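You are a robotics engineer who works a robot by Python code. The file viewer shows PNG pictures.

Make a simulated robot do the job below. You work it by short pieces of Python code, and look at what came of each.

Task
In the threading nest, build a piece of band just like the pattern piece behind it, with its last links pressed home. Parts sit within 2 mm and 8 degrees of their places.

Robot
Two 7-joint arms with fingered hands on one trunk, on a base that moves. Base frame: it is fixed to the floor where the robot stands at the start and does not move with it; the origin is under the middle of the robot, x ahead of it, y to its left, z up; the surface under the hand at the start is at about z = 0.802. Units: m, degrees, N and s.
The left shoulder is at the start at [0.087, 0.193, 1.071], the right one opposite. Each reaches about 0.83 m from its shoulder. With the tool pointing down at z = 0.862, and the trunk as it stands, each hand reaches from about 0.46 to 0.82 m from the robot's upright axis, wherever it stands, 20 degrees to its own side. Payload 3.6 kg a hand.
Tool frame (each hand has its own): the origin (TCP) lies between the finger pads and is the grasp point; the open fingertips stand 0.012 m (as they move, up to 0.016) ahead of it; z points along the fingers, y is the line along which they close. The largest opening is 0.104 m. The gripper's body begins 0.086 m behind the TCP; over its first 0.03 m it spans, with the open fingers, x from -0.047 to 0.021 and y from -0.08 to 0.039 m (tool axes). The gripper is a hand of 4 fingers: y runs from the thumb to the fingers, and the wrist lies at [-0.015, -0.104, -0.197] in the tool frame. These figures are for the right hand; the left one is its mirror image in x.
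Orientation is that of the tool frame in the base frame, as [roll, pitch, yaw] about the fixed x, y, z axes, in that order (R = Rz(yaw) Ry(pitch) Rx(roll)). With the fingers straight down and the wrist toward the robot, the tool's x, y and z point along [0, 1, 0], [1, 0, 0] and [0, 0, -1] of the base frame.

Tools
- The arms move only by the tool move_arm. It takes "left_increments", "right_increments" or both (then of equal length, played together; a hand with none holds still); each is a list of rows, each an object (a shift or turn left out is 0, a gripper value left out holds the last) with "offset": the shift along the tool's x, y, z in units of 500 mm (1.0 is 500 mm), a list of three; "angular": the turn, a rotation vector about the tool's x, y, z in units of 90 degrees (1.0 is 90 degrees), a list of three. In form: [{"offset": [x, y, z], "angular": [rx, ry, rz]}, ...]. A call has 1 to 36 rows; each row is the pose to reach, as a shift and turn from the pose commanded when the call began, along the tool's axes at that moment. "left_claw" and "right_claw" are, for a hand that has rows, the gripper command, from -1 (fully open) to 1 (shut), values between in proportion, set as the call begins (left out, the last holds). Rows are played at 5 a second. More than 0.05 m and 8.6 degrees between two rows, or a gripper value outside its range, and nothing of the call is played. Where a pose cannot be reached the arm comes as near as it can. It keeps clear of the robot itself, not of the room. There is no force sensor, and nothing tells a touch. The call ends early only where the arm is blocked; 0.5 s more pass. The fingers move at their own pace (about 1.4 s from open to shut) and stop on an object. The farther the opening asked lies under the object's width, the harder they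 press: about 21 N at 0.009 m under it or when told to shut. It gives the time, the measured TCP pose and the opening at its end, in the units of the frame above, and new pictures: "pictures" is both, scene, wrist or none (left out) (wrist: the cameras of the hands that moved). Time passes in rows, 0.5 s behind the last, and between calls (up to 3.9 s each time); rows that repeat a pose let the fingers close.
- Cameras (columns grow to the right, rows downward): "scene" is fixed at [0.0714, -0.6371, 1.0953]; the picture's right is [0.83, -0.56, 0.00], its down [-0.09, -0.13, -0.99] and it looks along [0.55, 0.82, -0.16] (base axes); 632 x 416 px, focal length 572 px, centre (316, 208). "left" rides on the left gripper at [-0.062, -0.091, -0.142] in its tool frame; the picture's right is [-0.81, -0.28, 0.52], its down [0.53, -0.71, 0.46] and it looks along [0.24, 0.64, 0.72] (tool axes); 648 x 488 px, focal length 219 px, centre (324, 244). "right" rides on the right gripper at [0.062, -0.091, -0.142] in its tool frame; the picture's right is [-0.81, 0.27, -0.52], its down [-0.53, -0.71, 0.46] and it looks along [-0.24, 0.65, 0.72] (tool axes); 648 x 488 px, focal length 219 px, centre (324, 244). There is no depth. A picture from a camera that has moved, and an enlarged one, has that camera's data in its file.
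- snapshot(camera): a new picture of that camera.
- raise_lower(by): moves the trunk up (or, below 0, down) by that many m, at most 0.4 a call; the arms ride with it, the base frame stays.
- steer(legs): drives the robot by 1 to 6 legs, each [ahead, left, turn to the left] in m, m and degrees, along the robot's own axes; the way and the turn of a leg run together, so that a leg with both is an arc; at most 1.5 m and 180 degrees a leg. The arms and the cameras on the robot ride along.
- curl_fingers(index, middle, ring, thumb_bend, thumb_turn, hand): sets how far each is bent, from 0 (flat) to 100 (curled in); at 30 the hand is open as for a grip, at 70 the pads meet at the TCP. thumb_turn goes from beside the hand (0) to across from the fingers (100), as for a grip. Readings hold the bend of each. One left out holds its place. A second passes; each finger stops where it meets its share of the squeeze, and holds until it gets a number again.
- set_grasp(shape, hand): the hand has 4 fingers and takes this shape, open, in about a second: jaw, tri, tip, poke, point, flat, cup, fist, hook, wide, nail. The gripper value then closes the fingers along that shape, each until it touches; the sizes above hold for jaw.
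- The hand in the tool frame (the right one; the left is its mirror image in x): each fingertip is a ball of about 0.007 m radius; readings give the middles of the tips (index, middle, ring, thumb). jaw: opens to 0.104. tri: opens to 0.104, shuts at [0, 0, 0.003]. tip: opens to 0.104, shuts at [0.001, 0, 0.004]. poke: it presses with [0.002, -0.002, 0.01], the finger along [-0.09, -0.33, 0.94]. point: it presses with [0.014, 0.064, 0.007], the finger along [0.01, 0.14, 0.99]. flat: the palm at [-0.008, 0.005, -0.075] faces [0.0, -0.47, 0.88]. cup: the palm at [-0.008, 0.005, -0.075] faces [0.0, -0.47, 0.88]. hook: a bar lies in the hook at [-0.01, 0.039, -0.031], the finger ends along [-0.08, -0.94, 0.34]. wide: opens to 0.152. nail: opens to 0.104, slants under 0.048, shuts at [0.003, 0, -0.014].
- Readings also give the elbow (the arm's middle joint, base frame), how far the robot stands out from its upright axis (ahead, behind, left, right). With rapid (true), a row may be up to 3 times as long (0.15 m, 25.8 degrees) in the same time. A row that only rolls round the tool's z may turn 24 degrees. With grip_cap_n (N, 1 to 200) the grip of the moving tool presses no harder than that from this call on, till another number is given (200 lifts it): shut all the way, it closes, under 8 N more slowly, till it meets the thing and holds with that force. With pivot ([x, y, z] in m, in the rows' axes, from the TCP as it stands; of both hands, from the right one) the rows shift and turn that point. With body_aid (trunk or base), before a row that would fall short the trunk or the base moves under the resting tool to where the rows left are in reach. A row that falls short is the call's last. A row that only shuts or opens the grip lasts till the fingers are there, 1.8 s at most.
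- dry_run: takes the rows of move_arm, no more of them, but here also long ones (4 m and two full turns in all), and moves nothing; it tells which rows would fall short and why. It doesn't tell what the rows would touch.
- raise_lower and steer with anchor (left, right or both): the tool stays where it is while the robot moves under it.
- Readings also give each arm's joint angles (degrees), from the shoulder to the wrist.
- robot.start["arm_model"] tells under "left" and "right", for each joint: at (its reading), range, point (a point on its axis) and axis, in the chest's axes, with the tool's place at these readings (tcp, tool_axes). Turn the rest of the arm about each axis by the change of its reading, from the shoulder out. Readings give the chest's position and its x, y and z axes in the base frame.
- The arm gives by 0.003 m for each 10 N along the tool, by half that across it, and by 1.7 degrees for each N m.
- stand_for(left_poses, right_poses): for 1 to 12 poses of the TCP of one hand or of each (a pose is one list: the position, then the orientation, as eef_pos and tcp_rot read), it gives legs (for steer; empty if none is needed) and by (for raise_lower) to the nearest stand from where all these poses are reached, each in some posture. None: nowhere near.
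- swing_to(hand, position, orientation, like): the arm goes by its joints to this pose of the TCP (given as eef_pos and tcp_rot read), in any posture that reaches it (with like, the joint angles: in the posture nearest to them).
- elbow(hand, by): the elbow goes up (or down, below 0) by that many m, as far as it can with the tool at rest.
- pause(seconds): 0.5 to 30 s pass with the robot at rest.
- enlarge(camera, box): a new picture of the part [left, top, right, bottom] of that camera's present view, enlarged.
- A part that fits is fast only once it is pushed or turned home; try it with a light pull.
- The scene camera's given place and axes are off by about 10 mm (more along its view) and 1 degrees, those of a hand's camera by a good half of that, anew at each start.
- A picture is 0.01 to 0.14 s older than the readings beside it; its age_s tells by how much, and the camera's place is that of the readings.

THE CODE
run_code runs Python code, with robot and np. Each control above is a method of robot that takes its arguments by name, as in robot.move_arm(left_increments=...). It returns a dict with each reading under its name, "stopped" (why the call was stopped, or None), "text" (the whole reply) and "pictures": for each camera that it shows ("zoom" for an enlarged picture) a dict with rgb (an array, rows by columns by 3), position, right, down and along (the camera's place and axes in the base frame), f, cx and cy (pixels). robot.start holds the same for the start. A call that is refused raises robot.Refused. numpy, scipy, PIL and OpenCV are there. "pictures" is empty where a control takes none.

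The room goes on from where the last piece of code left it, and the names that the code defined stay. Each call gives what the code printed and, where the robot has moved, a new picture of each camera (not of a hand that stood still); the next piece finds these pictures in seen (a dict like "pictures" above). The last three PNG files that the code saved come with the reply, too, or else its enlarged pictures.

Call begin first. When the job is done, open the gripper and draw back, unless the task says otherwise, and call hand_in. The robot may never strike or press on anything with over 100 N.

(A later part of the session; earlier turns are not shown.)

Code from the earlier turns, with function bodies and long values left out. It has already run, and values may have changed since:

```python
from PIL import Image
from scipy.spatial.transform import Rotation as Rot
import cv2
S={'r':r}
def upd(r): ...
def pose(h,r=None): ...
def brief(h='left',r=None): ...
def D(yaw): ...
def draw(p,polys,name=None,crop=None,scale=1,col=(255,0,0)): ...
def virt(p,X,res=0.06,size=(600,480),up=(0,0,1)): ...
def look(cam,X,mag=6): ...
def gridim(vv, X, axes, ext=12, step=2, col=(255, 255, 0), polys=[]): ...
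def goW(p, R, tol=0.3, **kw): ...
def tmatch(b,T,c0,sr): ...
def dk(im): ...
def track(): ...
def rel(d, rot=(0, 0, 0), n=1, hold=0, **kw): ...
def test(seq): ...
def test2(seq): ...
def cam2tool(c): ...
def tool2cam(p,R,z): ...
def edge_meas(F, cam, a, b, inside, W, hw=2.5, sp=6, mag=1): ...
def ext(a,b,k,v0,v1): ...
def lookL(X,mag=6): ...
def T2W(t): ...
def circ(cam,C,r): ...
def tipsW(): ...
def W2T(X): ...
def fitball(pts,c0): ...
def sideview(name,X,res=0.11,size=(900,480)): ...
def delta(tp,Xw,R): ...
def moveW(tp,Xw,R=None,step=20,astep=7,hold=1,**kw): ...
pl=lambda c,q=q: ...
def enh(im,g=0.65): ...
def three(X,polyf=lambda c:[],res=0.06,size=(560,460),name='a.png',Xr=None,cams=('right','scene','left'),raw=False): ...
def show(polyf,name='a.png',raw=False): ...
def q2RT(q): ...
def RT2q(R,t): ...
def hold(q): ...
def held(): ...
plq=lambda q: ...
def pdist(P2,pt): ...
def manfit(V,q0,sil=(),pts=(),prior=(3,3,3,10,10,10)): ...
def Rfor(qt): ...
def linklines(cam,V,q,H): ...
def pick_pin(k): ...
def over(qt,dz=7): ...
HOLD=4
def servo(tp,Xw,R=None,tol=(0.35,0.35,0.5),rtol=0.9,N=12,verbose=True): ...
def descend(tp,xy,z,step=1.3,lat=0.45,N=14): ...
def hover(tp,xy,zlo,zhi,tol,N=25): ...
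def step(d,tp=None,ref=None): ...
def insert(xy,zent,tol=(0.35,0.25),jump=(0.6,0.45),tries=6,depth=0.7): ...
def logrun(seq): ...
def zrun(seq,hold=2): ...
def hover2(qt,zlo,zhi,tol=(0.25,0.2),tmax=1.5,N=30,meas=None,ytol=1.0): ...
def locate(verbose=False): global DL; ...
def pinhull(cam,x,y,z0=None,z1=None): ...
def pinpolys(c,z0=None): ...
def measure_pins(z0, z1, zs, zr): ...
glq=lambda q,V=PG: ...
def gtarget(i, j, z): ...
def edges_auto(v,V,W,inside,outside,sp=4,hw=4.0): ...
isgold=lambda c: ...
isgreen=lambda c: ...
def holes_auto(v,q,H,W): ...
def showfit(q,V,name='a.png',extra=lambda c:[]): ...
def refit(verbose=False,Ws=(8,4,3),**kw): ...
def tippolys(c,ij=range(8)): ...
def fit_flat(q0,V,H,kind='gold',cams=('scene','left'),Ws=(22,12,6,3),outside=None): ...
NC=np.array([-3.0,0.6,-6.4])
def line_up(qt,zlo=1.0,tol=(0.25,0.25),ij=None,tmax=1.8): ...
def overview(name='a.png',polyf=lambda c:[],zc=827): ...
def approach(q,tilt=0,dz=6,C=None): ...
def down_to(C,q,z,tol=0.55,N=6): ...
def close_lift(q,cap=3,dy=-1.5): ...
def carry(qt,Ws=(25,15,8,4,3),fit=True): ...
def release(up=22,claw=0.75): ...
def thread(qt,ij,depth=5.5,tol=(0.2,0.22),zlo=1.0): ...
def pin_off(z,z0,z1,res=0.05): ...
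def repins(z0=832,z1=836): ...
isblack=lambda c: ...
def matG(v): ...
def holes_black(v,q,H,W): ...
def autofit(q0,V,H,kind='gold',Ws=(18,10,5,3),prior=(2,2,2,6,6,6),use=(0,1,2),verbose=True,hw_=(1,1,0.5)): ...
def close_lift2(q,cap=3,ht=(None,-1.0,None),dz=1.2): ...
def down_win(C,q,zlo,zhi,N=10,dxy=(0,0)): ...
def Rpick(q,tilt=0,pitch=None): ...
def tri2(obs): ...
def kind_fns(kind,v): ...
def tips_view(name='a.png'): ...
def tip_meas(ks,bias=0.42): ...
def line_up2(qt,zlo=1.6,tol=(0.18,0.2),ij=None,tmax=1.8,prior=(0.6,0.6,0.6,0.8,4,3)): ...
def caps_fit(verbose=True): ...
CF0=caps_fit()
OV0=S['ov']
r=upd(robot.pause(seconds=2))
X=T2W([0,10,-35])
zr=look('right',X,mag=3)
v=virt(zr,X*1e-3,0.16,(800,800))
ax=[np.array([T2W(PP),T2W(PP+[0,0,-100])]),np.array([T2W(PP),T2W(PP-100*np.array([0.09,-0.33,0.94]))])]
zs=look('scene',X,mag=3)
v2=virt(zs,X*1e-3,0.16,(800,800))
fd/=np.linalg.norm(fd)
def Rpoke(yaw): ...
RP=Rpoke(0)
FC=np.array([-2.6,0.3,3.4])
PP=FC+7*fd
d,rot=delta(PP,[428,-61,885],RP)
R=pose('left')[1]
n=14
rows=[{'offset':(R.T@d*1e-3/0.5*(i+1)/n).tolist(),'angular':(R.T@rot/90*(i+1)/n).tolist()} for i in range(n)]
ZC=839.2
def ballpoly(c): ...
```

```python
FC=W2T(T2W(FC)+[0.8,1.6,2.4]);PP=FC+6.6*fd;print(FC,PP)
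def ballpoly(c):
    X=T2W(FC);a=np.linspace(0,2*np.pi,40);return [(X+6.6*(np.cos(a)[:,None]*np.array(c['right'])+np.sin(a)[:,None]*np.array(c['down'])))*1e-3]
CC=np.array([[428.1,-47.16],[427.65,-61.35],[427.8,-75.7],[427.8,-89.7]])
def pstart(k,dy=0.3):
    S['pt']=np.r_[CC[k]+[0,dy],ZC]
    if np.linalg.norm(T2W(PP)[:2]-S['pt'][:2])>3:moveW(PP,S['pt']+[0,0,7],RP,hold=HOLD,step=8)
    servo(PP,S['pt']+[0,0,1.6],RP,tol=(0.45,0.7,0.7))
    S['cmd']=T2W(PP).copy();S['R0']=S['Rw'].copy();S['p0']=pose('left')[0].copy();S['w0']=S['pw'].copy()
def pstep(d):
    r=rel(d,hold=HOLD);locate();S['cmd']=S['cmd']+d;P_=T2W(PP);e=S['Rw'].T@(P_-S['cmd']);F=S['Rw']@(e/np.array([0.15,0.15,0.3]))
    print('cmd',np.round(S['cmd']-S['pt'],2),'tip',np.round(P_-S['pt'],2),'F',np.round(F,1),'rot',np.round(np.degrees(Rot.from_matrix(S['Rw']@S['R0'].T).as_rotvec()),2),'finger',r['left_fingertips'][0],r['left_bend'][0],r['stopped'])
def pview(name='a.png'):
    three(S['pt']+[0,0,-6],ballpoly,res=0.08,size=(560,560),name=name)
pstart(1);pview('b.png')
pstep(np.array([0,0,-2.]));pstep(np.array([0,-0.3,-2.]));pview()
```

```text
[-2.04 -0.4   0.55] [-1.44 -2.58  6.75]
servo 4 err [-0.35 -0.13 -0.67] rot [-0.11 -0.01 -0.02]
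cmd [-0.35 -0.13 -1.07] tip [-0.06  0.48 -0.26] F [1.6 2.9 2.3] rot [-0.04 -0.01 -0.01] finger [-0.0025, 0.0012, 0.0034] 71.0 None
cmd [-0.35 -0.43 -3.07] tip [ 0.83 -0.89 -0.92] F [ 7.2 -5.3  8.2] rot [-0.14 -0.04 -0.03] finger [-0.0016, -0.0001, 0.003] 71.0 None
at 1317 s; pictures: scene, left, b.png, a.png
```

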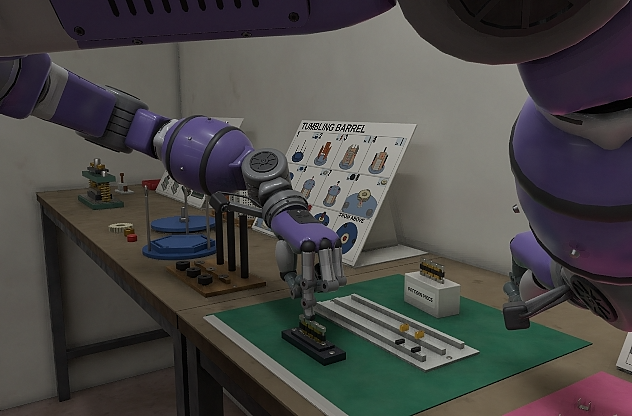

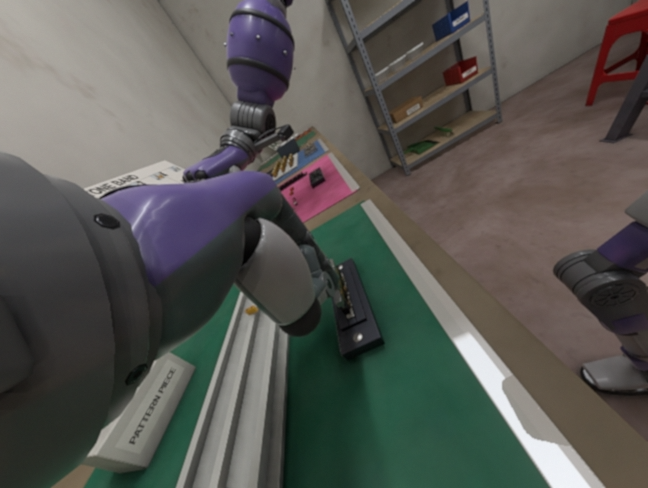

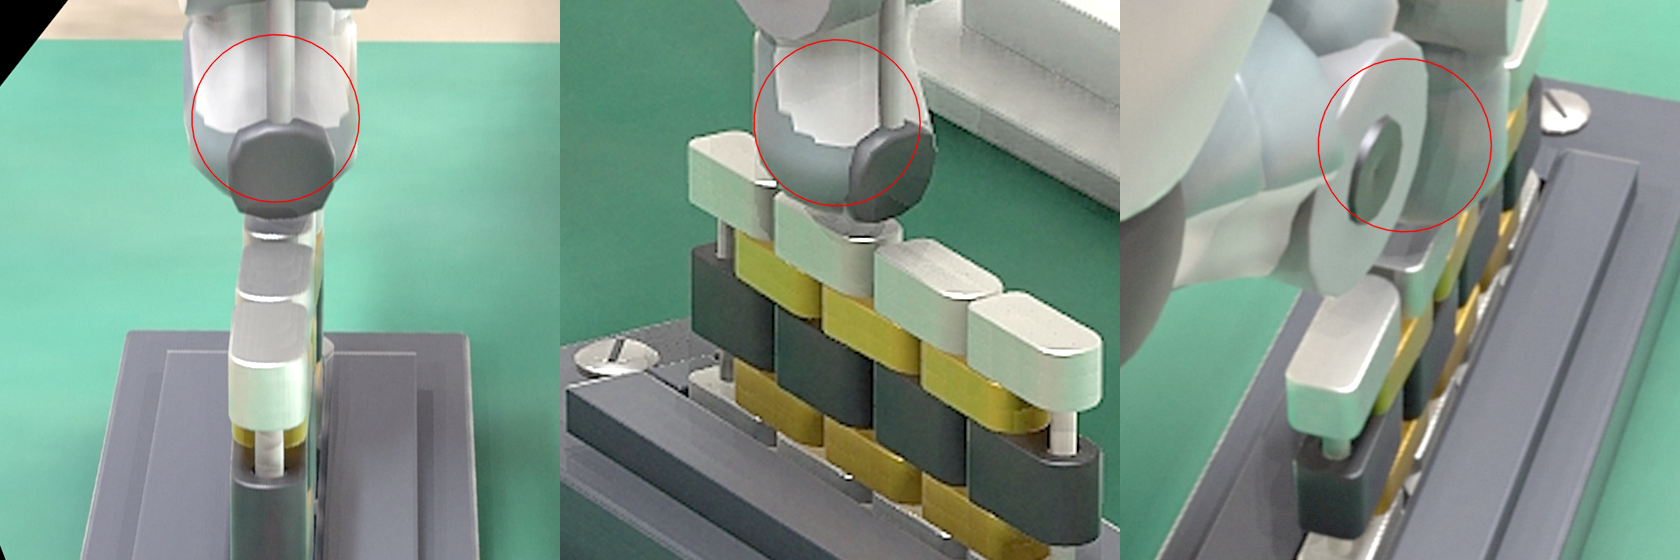

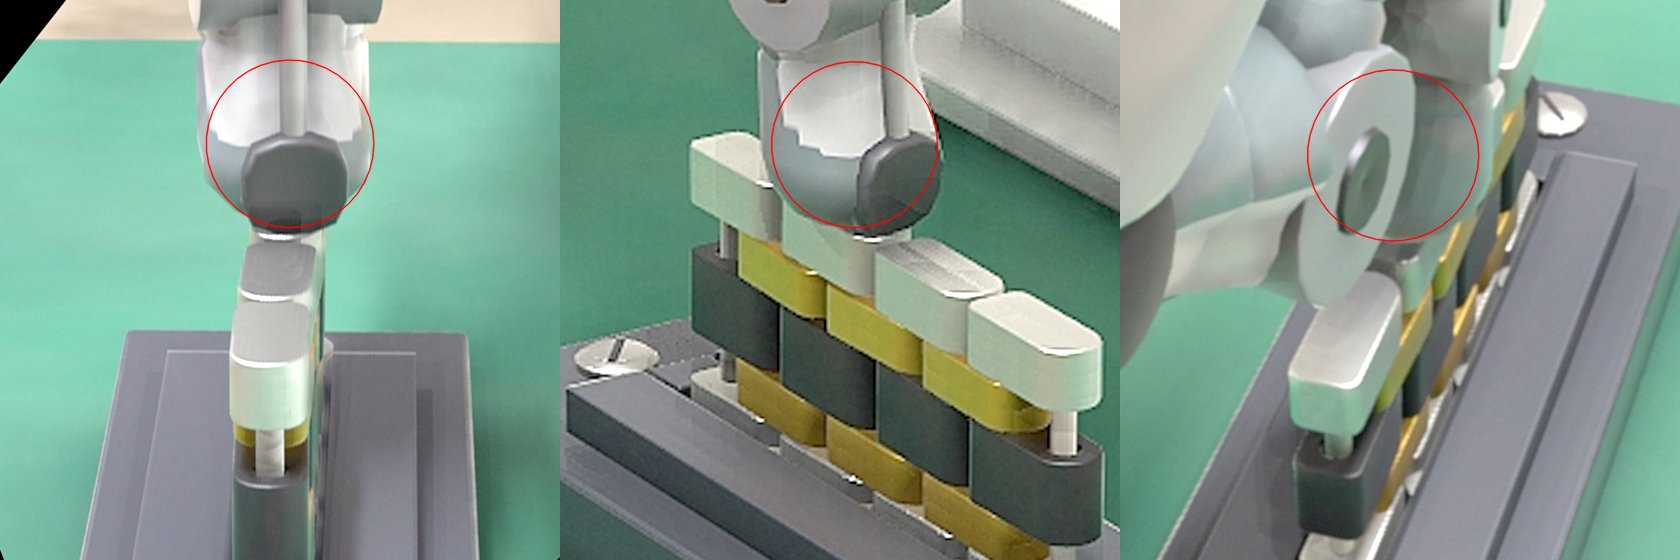

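```python
def pgo(dz=-2.,g=0.7):
    e=T2W(PP)[:2]-S['pt'][:2];c=np.where(np.abs(e)>0.35,-g*e,0);c=np.clip(c,-0.9,0.9)
    pstep(np.r_[c+[0,0.15*dz],dz])
pgo();pview('b.png');pgo();pview()
```

```text
cmd [-0.93 -0.1  -5.07] tip [ 0.27 -0.01 -1.34] F [ 6.9 -3.4 13.5] rot [-0.17 -0.01  0.02] finger [-0.0016, -0.0001, 0.003] 71.0 None
cmd [-0.93 -0.4  -7.07] tip [ 0.4  -0.69 -0.44] F [ 7.  -9.  24.8] rot [-0.39 -0.06  0.09] finger [-0.0019, 0.0015, 0.0029] 71.0 None
at 1321 s; pictures: scene, b.png, a.png
```

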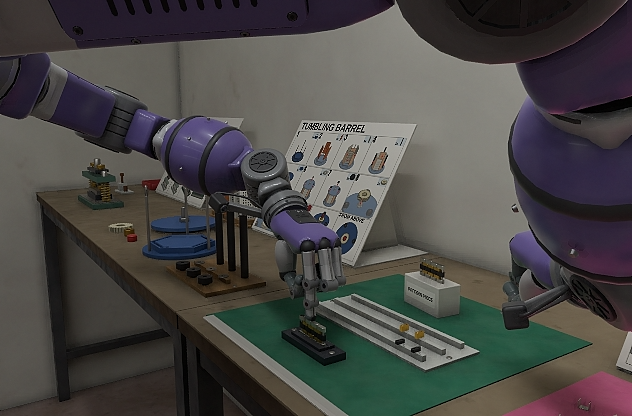

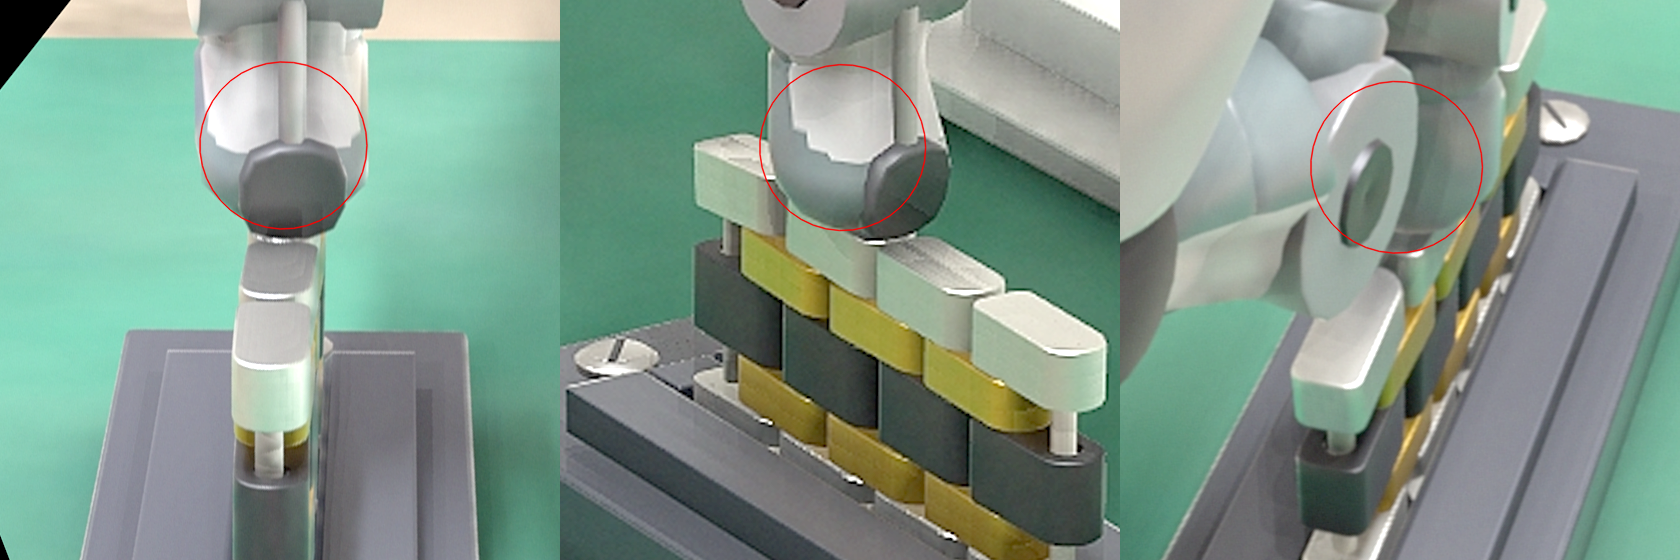

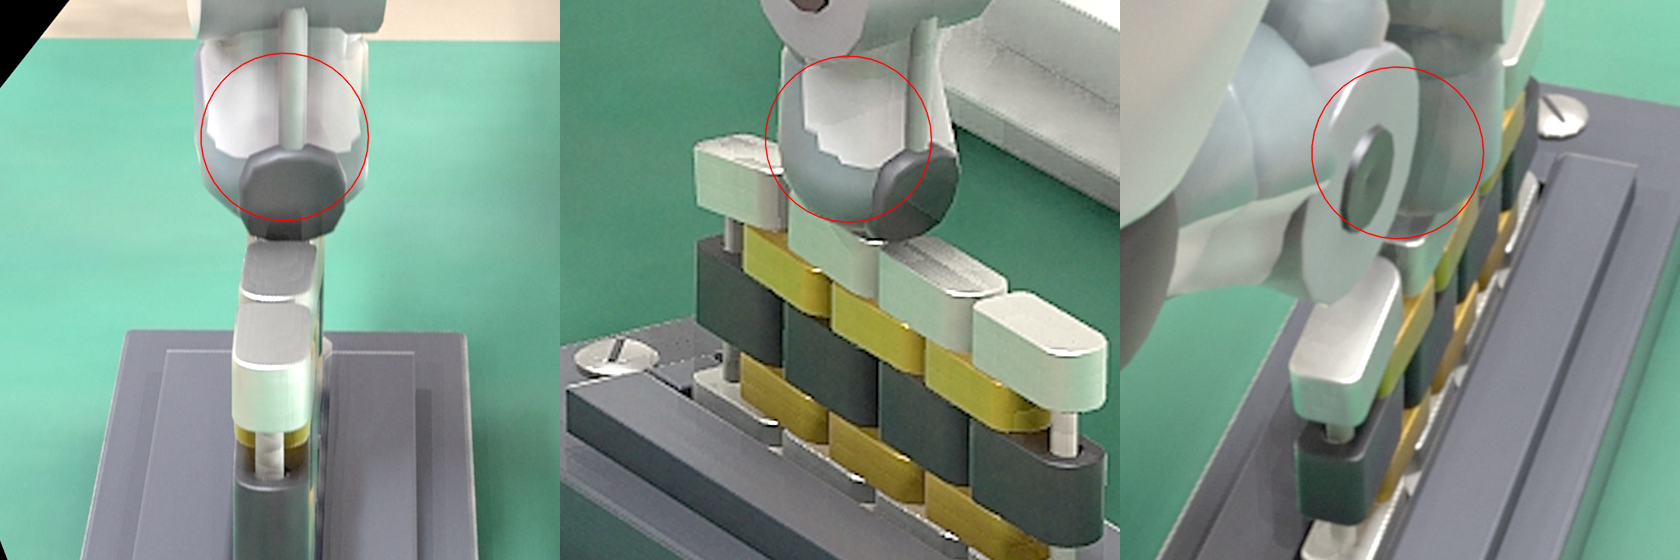

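```python
pstep(np.array([0.4,0.5,3.5]));pstep(np.array([0.4,0.3,3.5]));rel((0,0,14),n=2,hold=HOLD);locate()
def cmp(name='a.png',ref=None):
    ref=ref or OV0;X=np.array([428,-68.3,830.]);zs=look('scene',X);zr=look('right',X)
    ims=[]
    for a,b in((ref[1],ref[0]),(zs,zr)):
        ims.append(np.hstack([enh(virt(a,X*1e-3,0.05,(760,760))['rgb'],0.8),enh(virt(b,X*1e-3,0.05,(200,760))['rgb'],0.8)]))
    Image.fromarray(np.hstack(ims)).save(name)
cmp();CF1=caps_fit();print(np.round(CF1-CF0,2))
```

```text
cmd [-0.53  0.1  -3.57] tip [ 0.02 -0.81  0.15] F [ 2.7 -9.7 14.7] rot [-0.27 -0.03  0.04] finger [-0.0014, -0.0003, 0.0026] 71.0 None
cmd [-0.13  0.4  -0.07] tip [0.24 0.76 0.83] F [2.1 1.3 2.9] rot [ 0.    0.01 -0.02] finger [-0.0014, -0.0003, 0.0026] 71.0 None
auto [427.87 -47.06 834.07 -90.62   0.73  -0.79] [92, 113, 0] 0 res 0.34 sd [0.02 0.03 0.02 0.17 0.33 0.24]
auto [428.27 -61.09 834.4  -90.19   5.77  -0.31] [65, 59, 8] 0 res 0.28 sd [0.03 0.06 0.02 0.19 0.48 0.26]
auto [427.64 -74.8  834.21 -95.1   -4.96  -1.92] [49, 57, 0] 0 res 0.41 sd [0.04 0.09 0.03 0.2  0.67 0.34]
auto [427.88 -89.07 834.13 -89.18   0.26   0.49] [12, 97, 0] 0 res 0.12 sd [0.05 0.08 0.03 0.39 0.61 0.21]
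[[-0.27  0.1   0.01  0.07  0.31 -0.48]
 [ 0.91  0.23  0.18  0.11  9.77  0.2 ]
 [-0.46  1.08  0.22 -4.36 -8.95 -1.75]
 [ 0.12  0.63  0.    0.39  0.13  0.21]]
at 1326 s; pictures: scene, left, a.png
```

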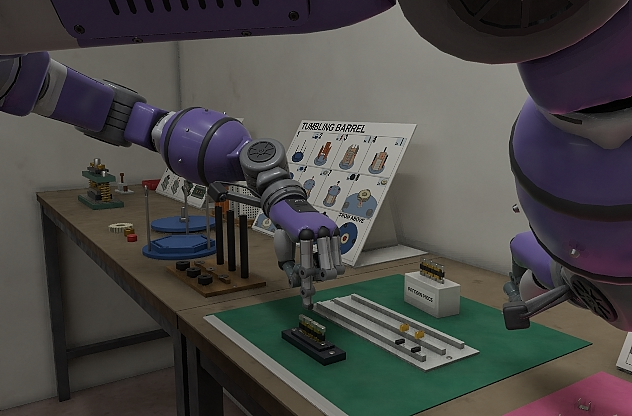

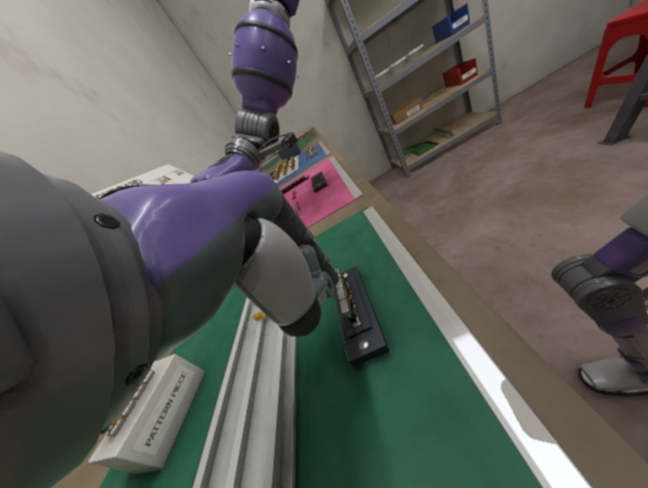

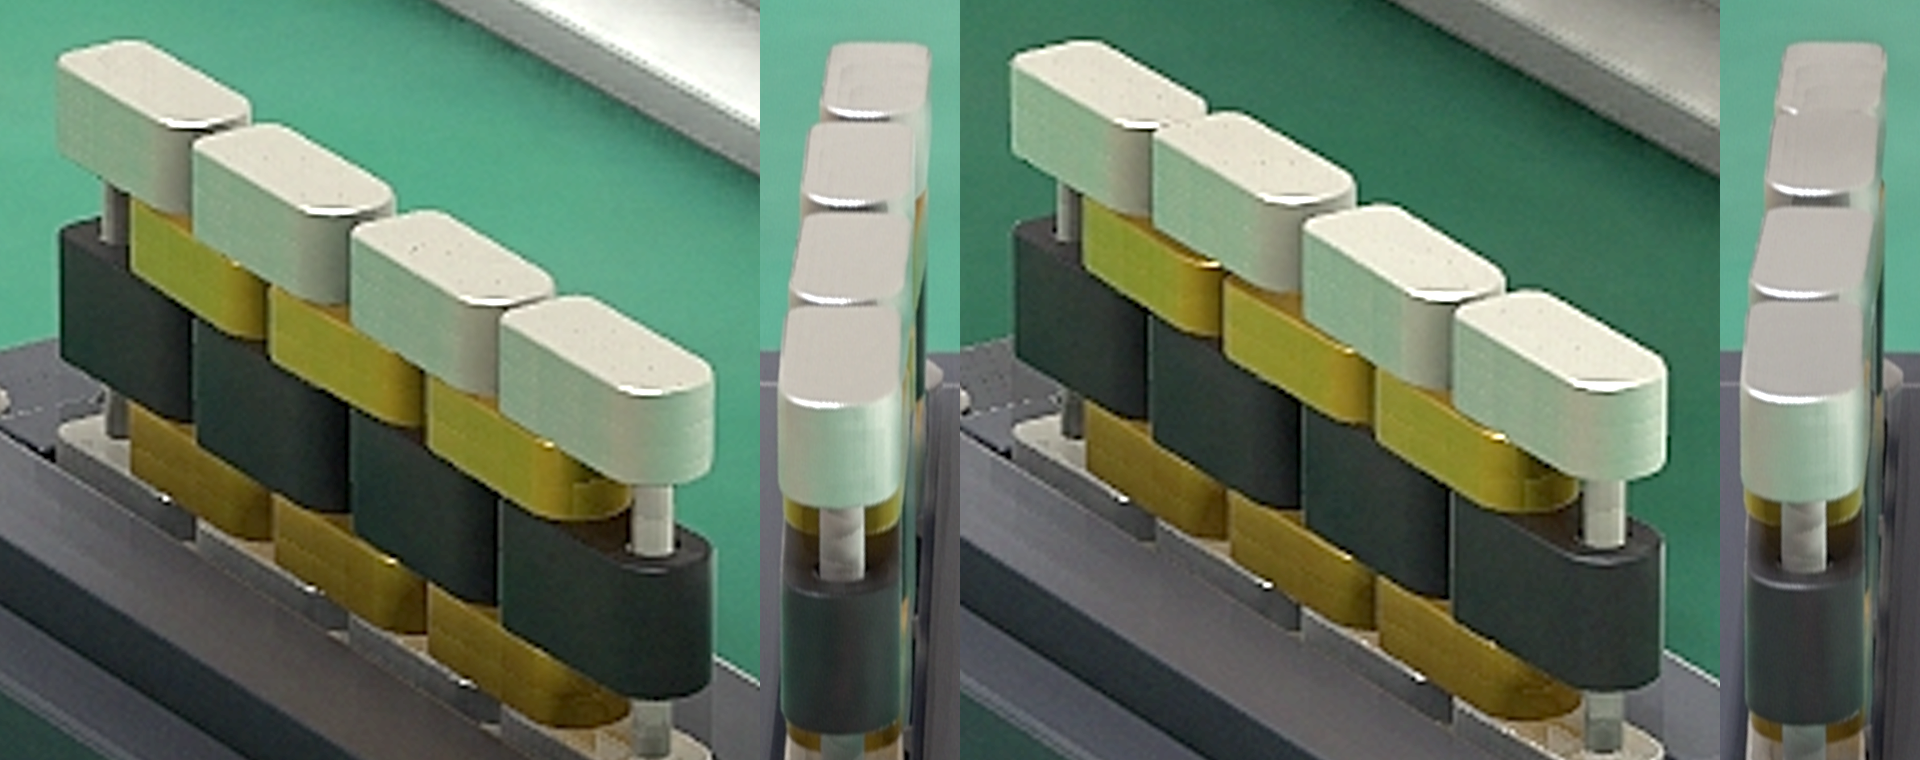

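```python
moveW(PP,[450,-61,900],RP,hold=0)
moveW(PP,[575,-30,905],D(-20),hold=HOLD)
Xp=np.array([647,-40,861.])
three(Xp,lambda c:[],cams=('scene','left','right'),res=0.085,size=(760,520),name=None)
Image.fromarray(np.hstack([enh(v['rgb'],0.9) for v in S['vs'][:2]])).save('a.png');Image.fromarray(enh(S['vs'][2]['rgb'],0.9)).save('b.png')
```

```text
at 1329 s; pictures: scene, left, a.png, b.png
```

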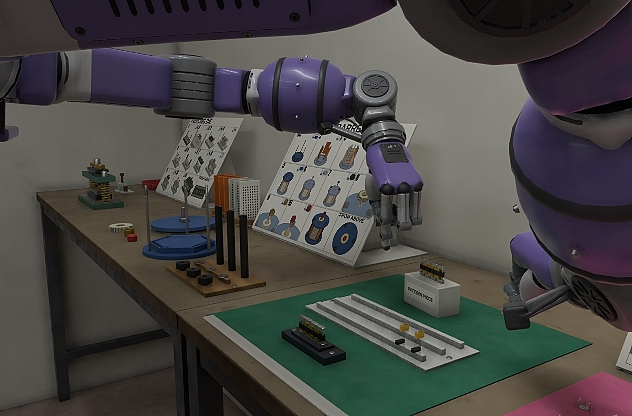

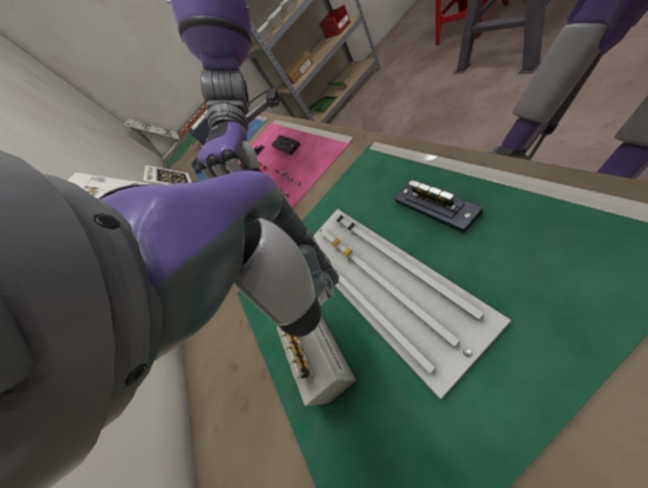

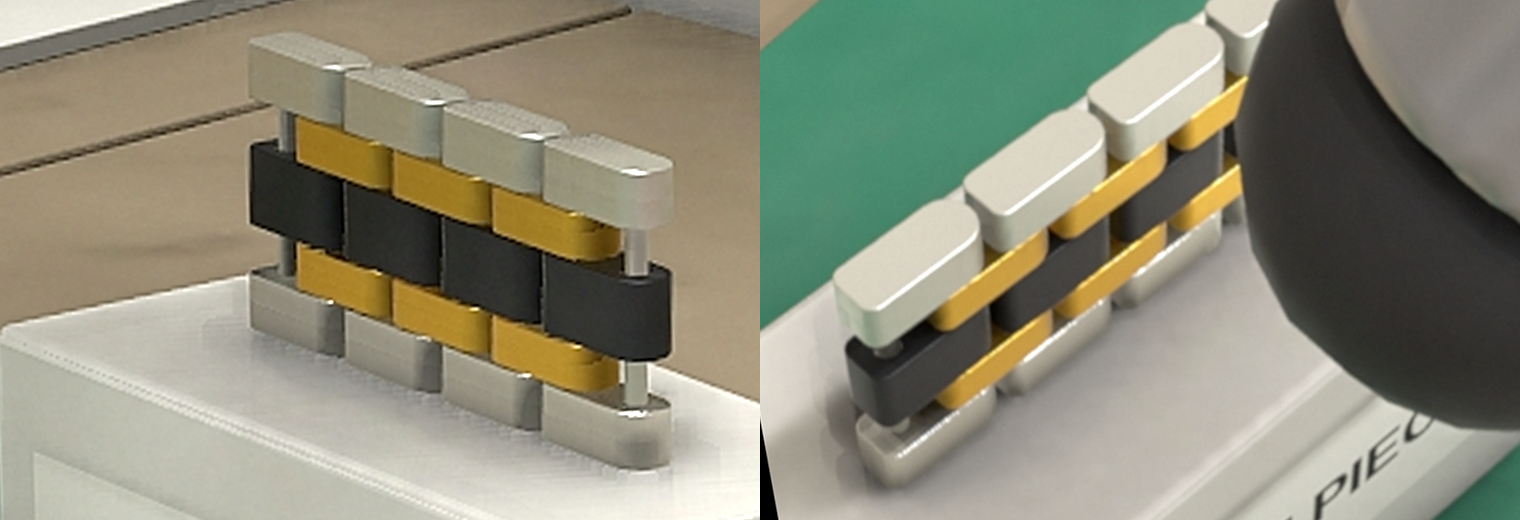

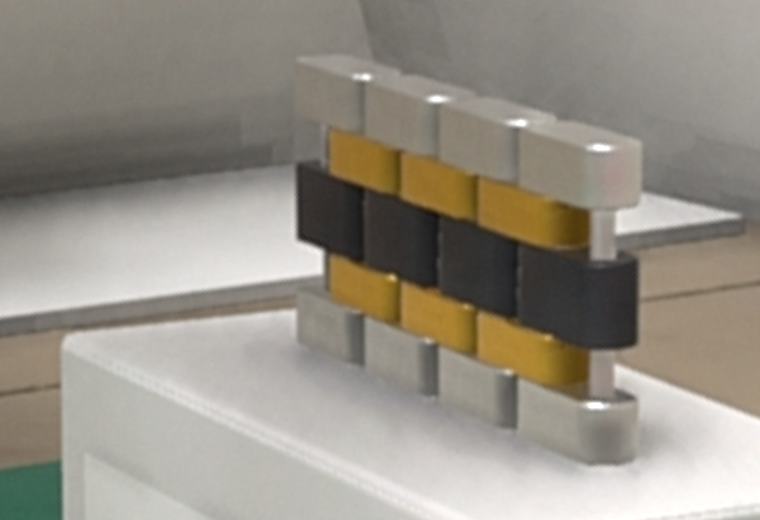

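```python
def hi(v,u0,v0,w=14,h=9):
    L=cv2.GaussianBlur(v['rgb'].astype(np.float32).mean(-1),(0,0),1.2);W=L[v0-h:v0+h+1,u0-w:u0+w+1];k=np.clip(W-(0.7*W.max()+0.3*np.median(W)),0,None)
    return np.array([(k.sum(0)*np.arange(u0-w,u0+w+1)).sum(),(k.sum(1)*np.arange(v0-h,v0+h+1)).sum()])/k.sum()+0.5
def zat(v,uv,xy):
    d=np.array(v['along'])+np.array(v['right'])*(uv[0]-v['cx'])/v['f']+np.array(v['down'])*(uv[1]-v['cy'])/v['f'];p=np.array(v['position'])*1e3
    t=((np.array(xy)-p[:2])@d[:2])/(d[:2]@d[:2]);return p[2]+t*d[2]
vs=S['vs'];a=[hi(vs[0],636,167),hi(vs[2],599,147)];b=[hi(vs[0],631,412),hi(vs[2],595,406)];print(a,b)
Xa=tri2([(0,*a[0]),(2,*a[1])]);Xb=tri2([(0,*b[0]),(2,*b[1])]);xy=(Xa[:2]+Xb[:2])/2
print('pattern',[zat(vs[k],a[i],xy)-zat(vs[k],b[i],xy) for i,k in enumerate((0,2))])
X=np.array([428,-68.3,827])*1e-3;vr=virt(OV0[0],X,0.07,(260,600));vq=virt(OV0[1],X,0.07,(640,600))
for v,p1,p2 in((vr,(112,274),(108,571)),(vq,(508,268),(510,546))):
    h1,h2=hi(v,*p1),hi(v,*p2);print('mine loose',h1,h2,zat(v,h1,(427.3,-95.8))-zat(v,h2,(427.3,-95.8)))
```

```text
[array([637.08, 172.57]), array([600.05, 147.78])] [array([634.12, 413.97]), array([595.67, 405.66])]
[647.3  -70.17 874.74] [array([ 0.7, -1. ]), array([-0.8,  1. ])]
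[647.22 -70.06 853.88] [array([ 0.4, -0.8]), array([-0.4,  0.8])]
pattern [np.float64(20.838323146053995), np.float64(20.873826643434995)]
mine loose [101.45 277.57] [ 97.  571.9] 20.328053992590185
mine loose [510.61 268.87] [512.16 546.01] 20.376652198961892
at 1329 s; pictures: none, as the robot has not moved
```

```python
moveW(PP,[450,-70,900],RP,hold=0);moveW(PP,[428,-75,ZC+14],RP,hold=HOLD,step=12)
CC[:]=[[427.95,-47.1],[427.9,-61.2],[427.85,-75.3],[427.85,-89.2]]
def pgo(dz=-2.,g=0.7):
    e=T2W(PP)[:2]-S['pt'][:2];c=np.where(np.abs(e)>[0.35,0.6],-g*e,0);c=np.clip(c,-0.9,0.9)
    pstep(np.r_[c,dz])
pstart(2,dy=0.8);pview('b.png')
pgo(-2.5);pgo(-2.5);pview()
```

```text
servo 5 err [ 0.35 -0.44 -0.06] rot [ 0.01  0.24 -0.02]
cmd [ 0.11 -0.44 -0.96] tip [ 0.31 -0.46 -0.3 ] F [ 1.2 -0.9  2.4] rot [0.01 0.05 0.01] finger [-0.0017, -0.0005, 0.0029] 71.0 None
cmd [ 0.11 -0.44 -3.46] tip [ 0.5  -0.39 -0.42] F [ 1.7 -2.9 11.2] rot [-0.2   0.05  0.06] finger [-0.0028, 0.001, 0.0031] 71.0 None
at 1343 s; pictures: scene, left, b.png, a.png
```

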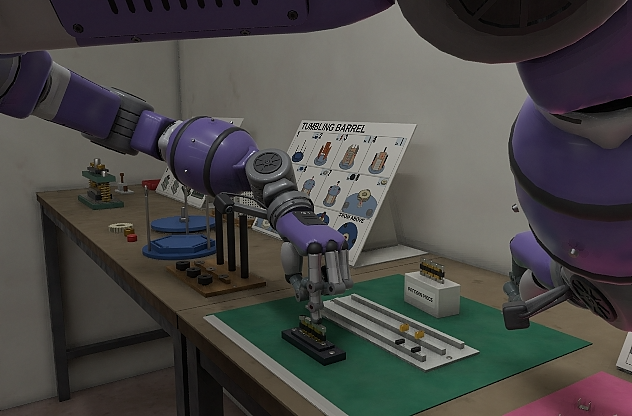

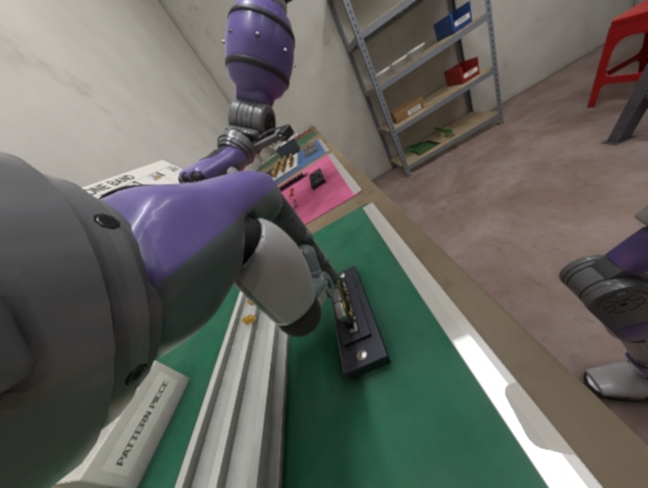

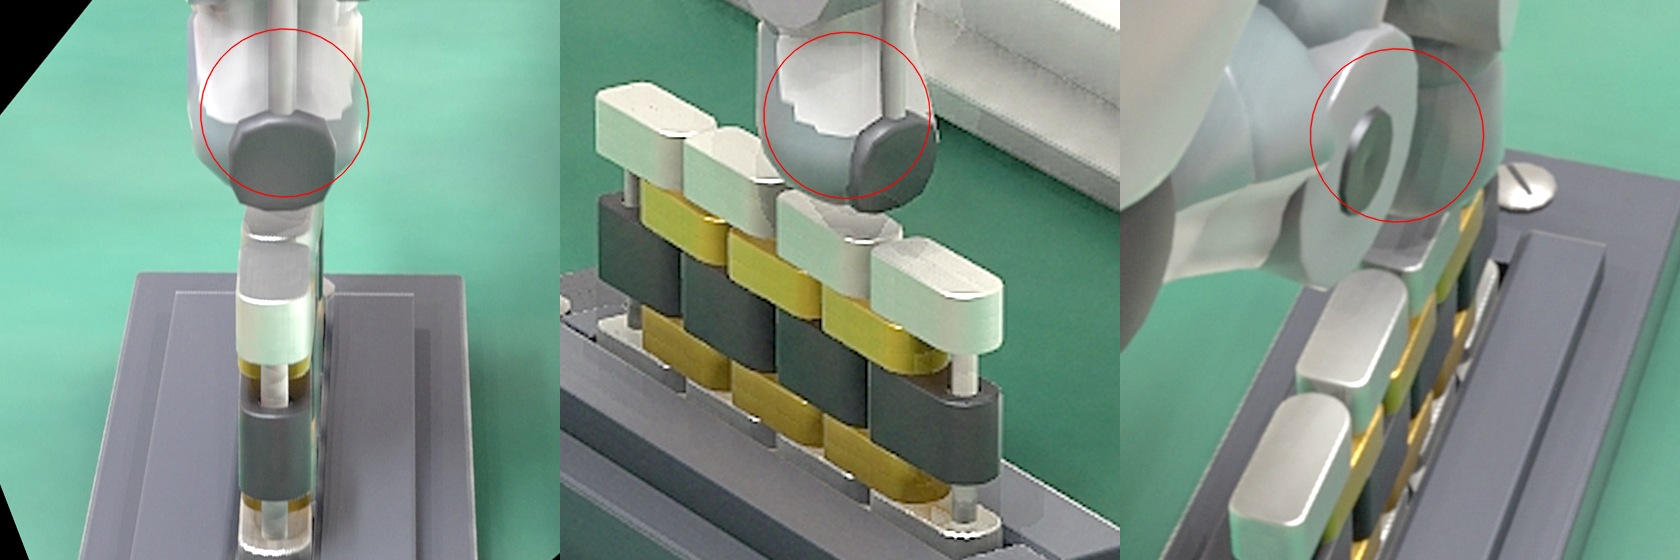

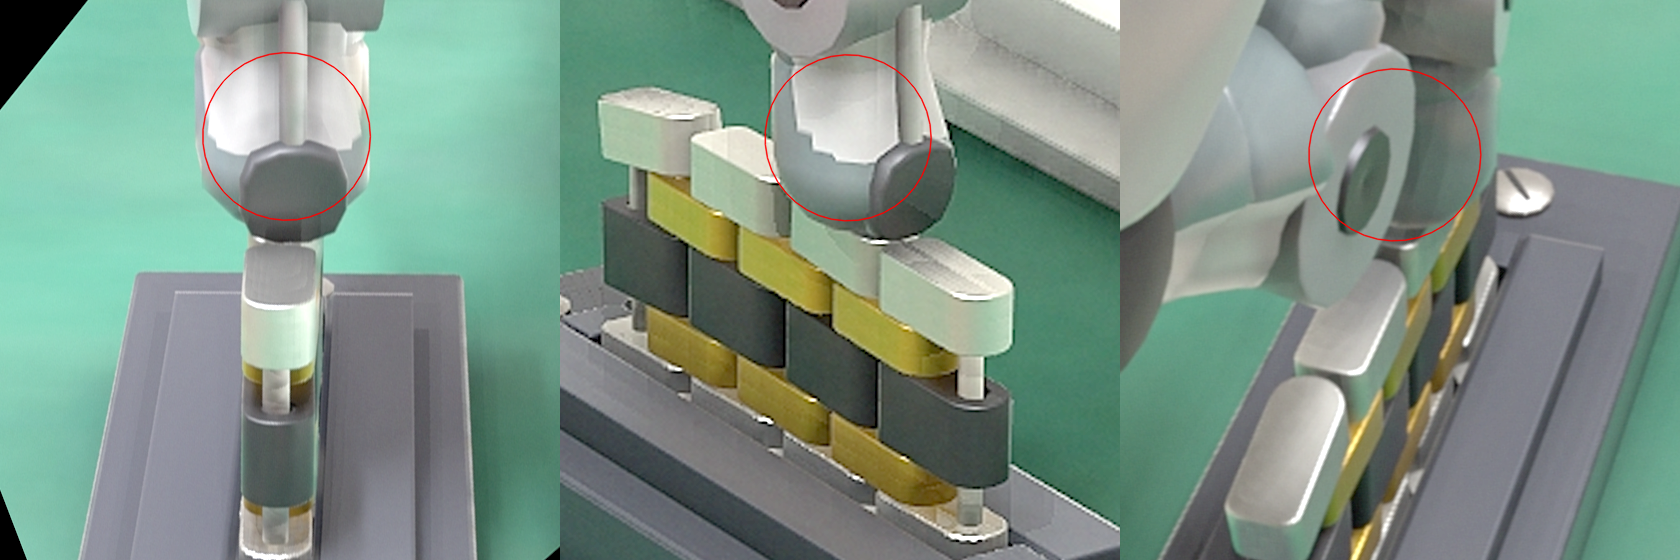

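```python
pstep(np.array([-0.4,1.5,-1.8]));pview('b.png');pstep(np.array([0,0.6,-1.8]));pview()
```

```text
cmd [-0.29  1.06 -5.26] tip [ 0.42  0.09 -1.25] F [  3.7 -10.4  15.8] rot [-0.27  0.03  0.07] finger [-0.0028, 0.001, 0.0031] 71.0 None
cmd [-0.29  1.66 -7.06] tip [ 0.32 -0.39 -1.42] F [  2.7 -18.9  23. ] rot [-0.34 -0.04  0.05] finger [-0.0028, 0.001, 0.0031] 71.0 None
at 1345 s; pictures: scene, b.png, a.png
```

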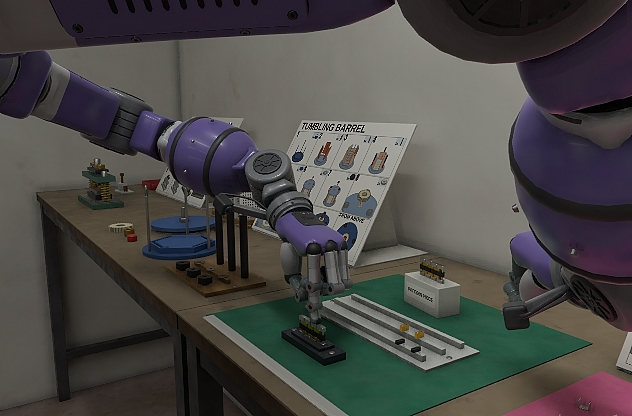

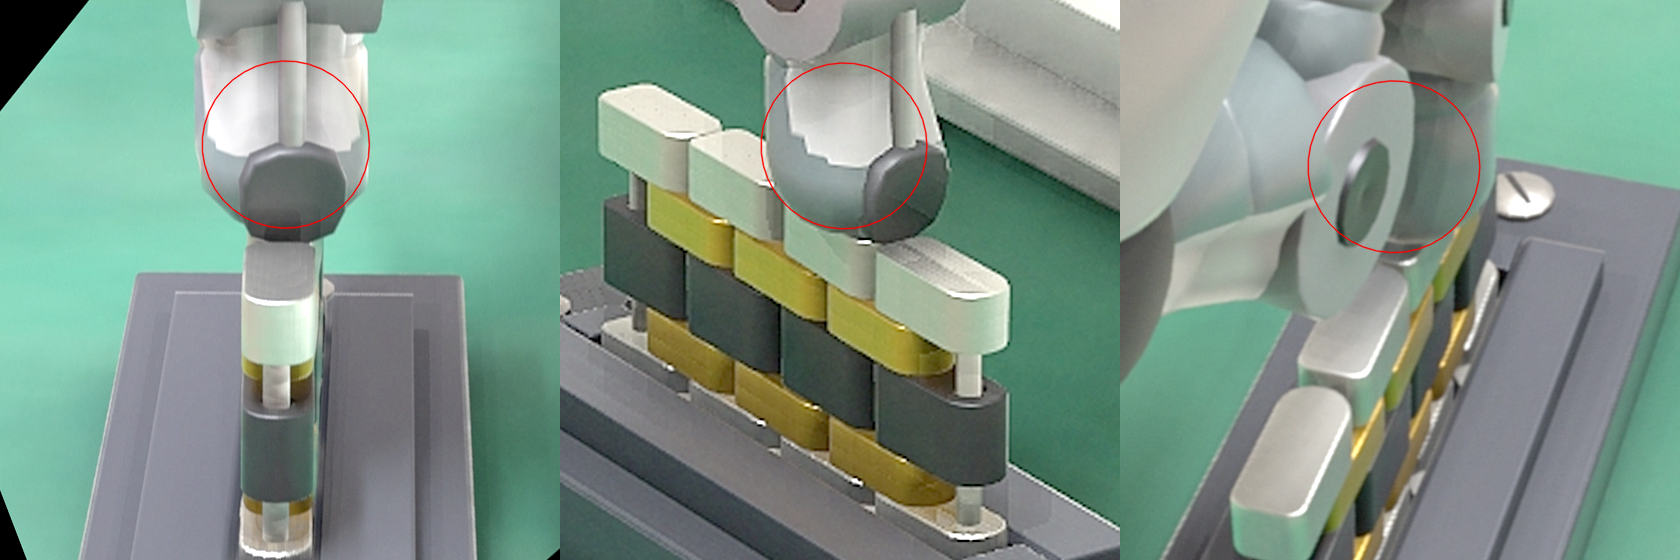

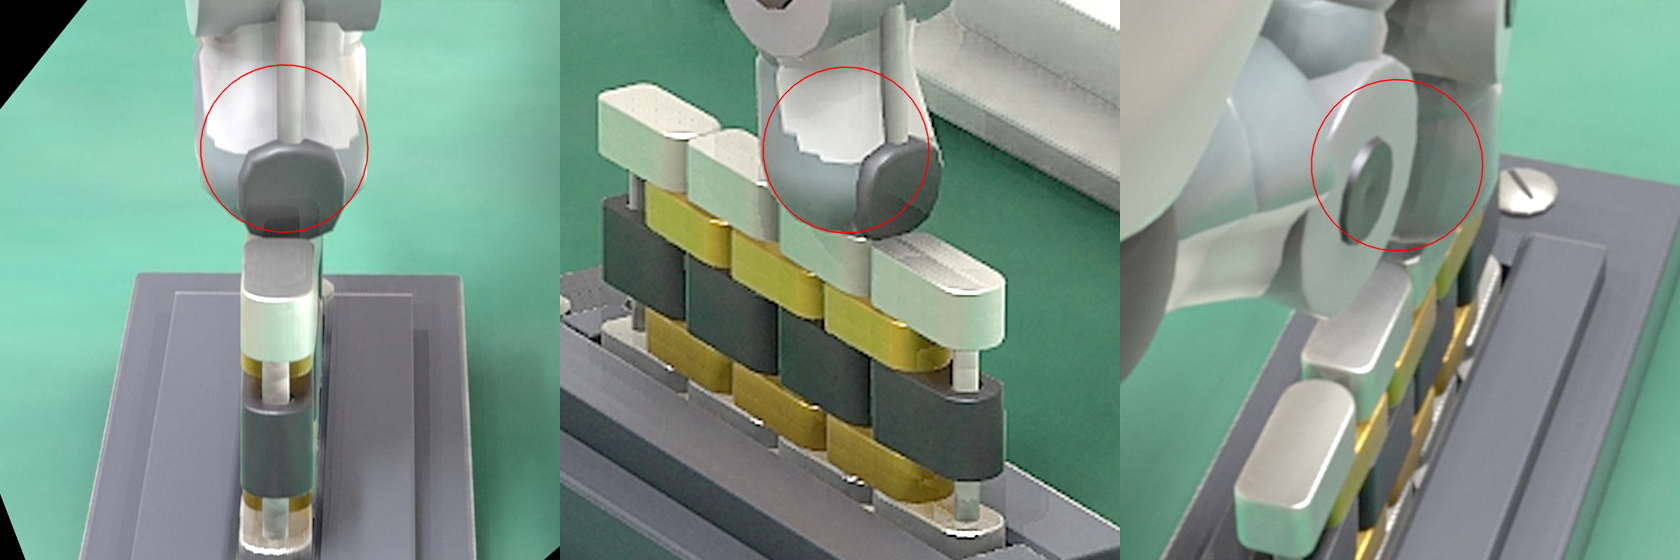

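```python
pstep(np.array([0.1,-1.0,3.5]));pstep(np.array([0.1,-1.0,3.5]));rel((0,0,14),n=2,hold=HOLD);locate();cmp()
```

```text
cmd [-0.19  0.66 -3.56] tip [ 0.44  0.13 -0.98] F [ 3.5 -6.1 10. ] rot [-0.23  0.08  0.07] finger [-0.0021, -0.0005, 0.0032] 71.0 None
cmd [-0.09 -0.34 -0.06] tip [0.34 0.04 0.12] F [2.8 2.1 0.1] rot [-0.03  0.05  0.02] finger [-0.0026, -0.0035, 0.0015] 71.0 None
at 1349 s; pictures: scene, left, a.png
```

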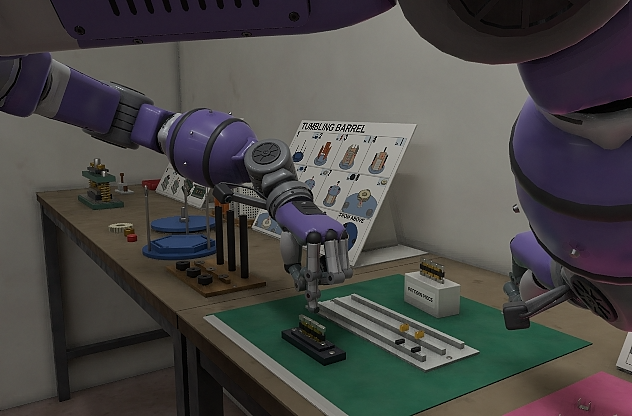

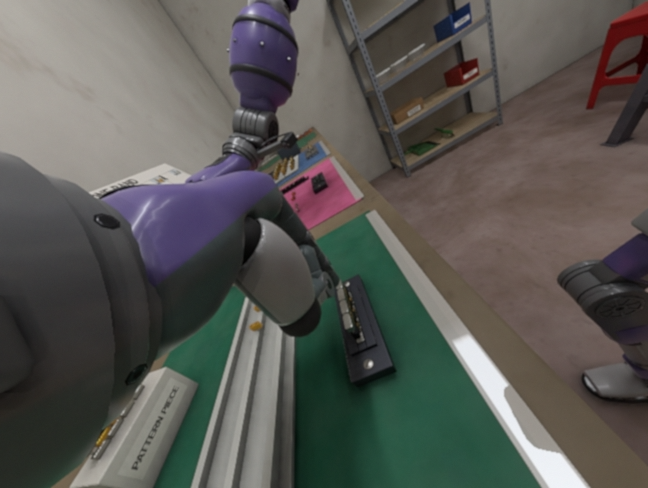

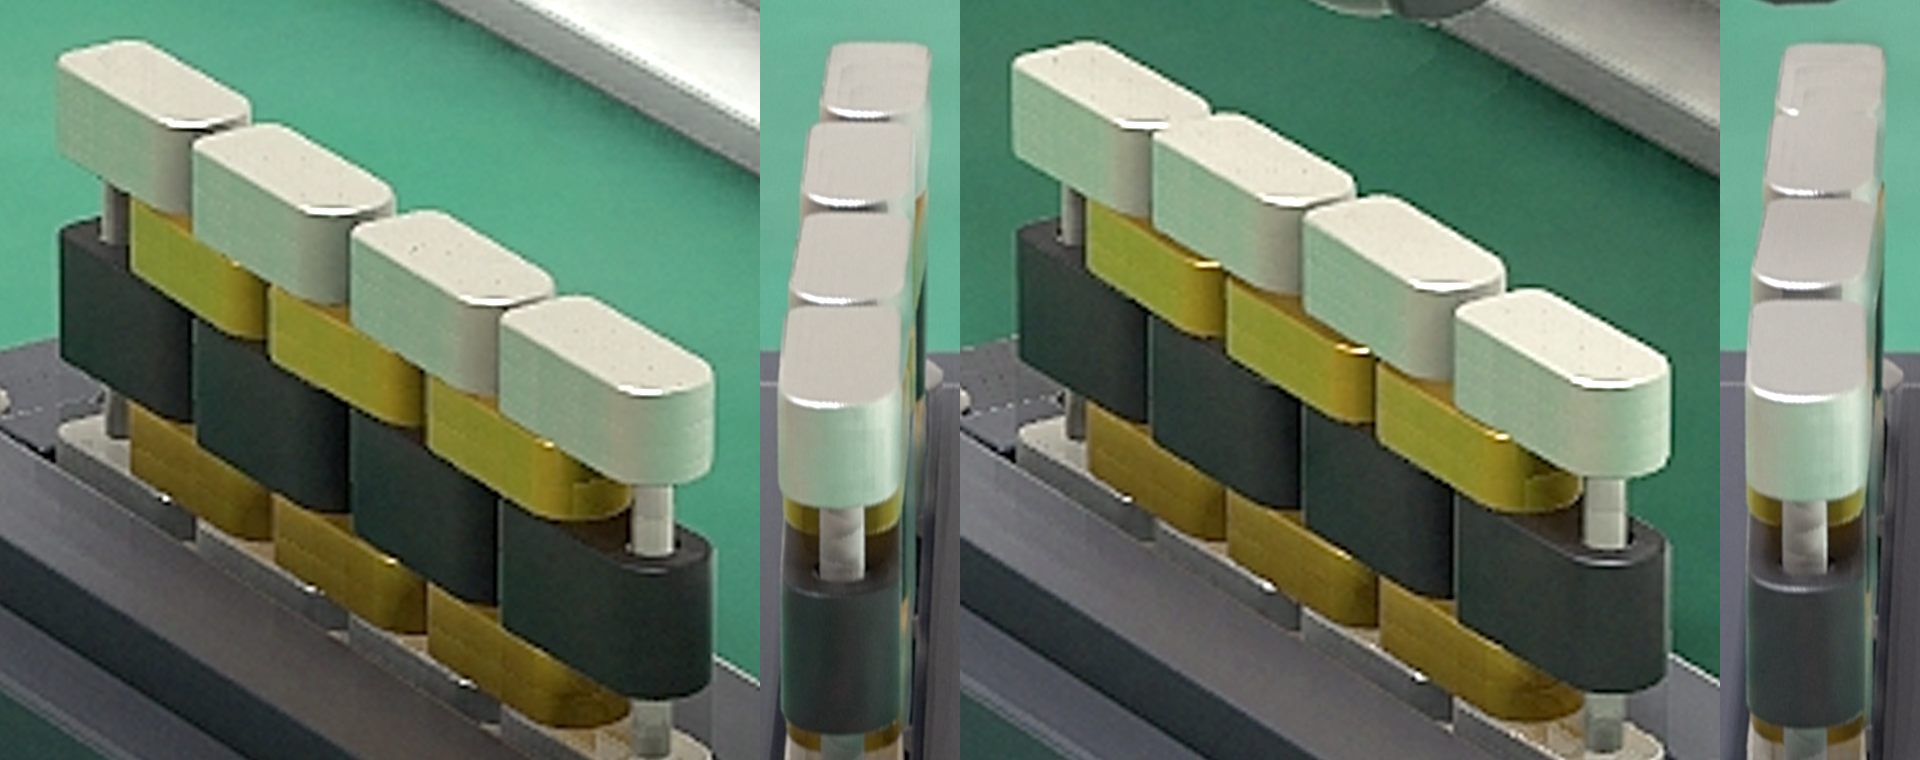

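```python
moveW(PP,[428,-47,ZC+14],RP,hold=HOLD,step=12)
pstart(0,dy=0.6);pview('b.png')
def pgo2(dz,dy):
    e=T2W(PP)[0]-S['pt'][0];pstep(np.array([np.clip(-0.7*e,-0.8,0.8) if abs(e)>0.35 else 0,dy,dz]))
pgo2(-2.5,0.2);pgo2(-2.5,0.8);pview()
```

```text
servo 3 err [0.17 0.29 0.06] rot [0.04 0.33 0.01]
cmd [ 0.17  0.49 -0.84] tip [ 0.16  0.87 -0.25] F [-0.3  1.8  1.8] rot [-0.    0.09  0.  ] finger [-0.002, 0.0016, 0.0038] 71.0 None
cmd [ 0.17  1.29 -3.34] tip [ 0.15  0.03 -0.42] F [ -0.9 -11.   12.2] rot [-0.17  0.04  0.06] finger [-0.002, 0.0016, 0.0038] 71.0 None
at 1358 s; pictures: scene, left, b.png, a.png
```

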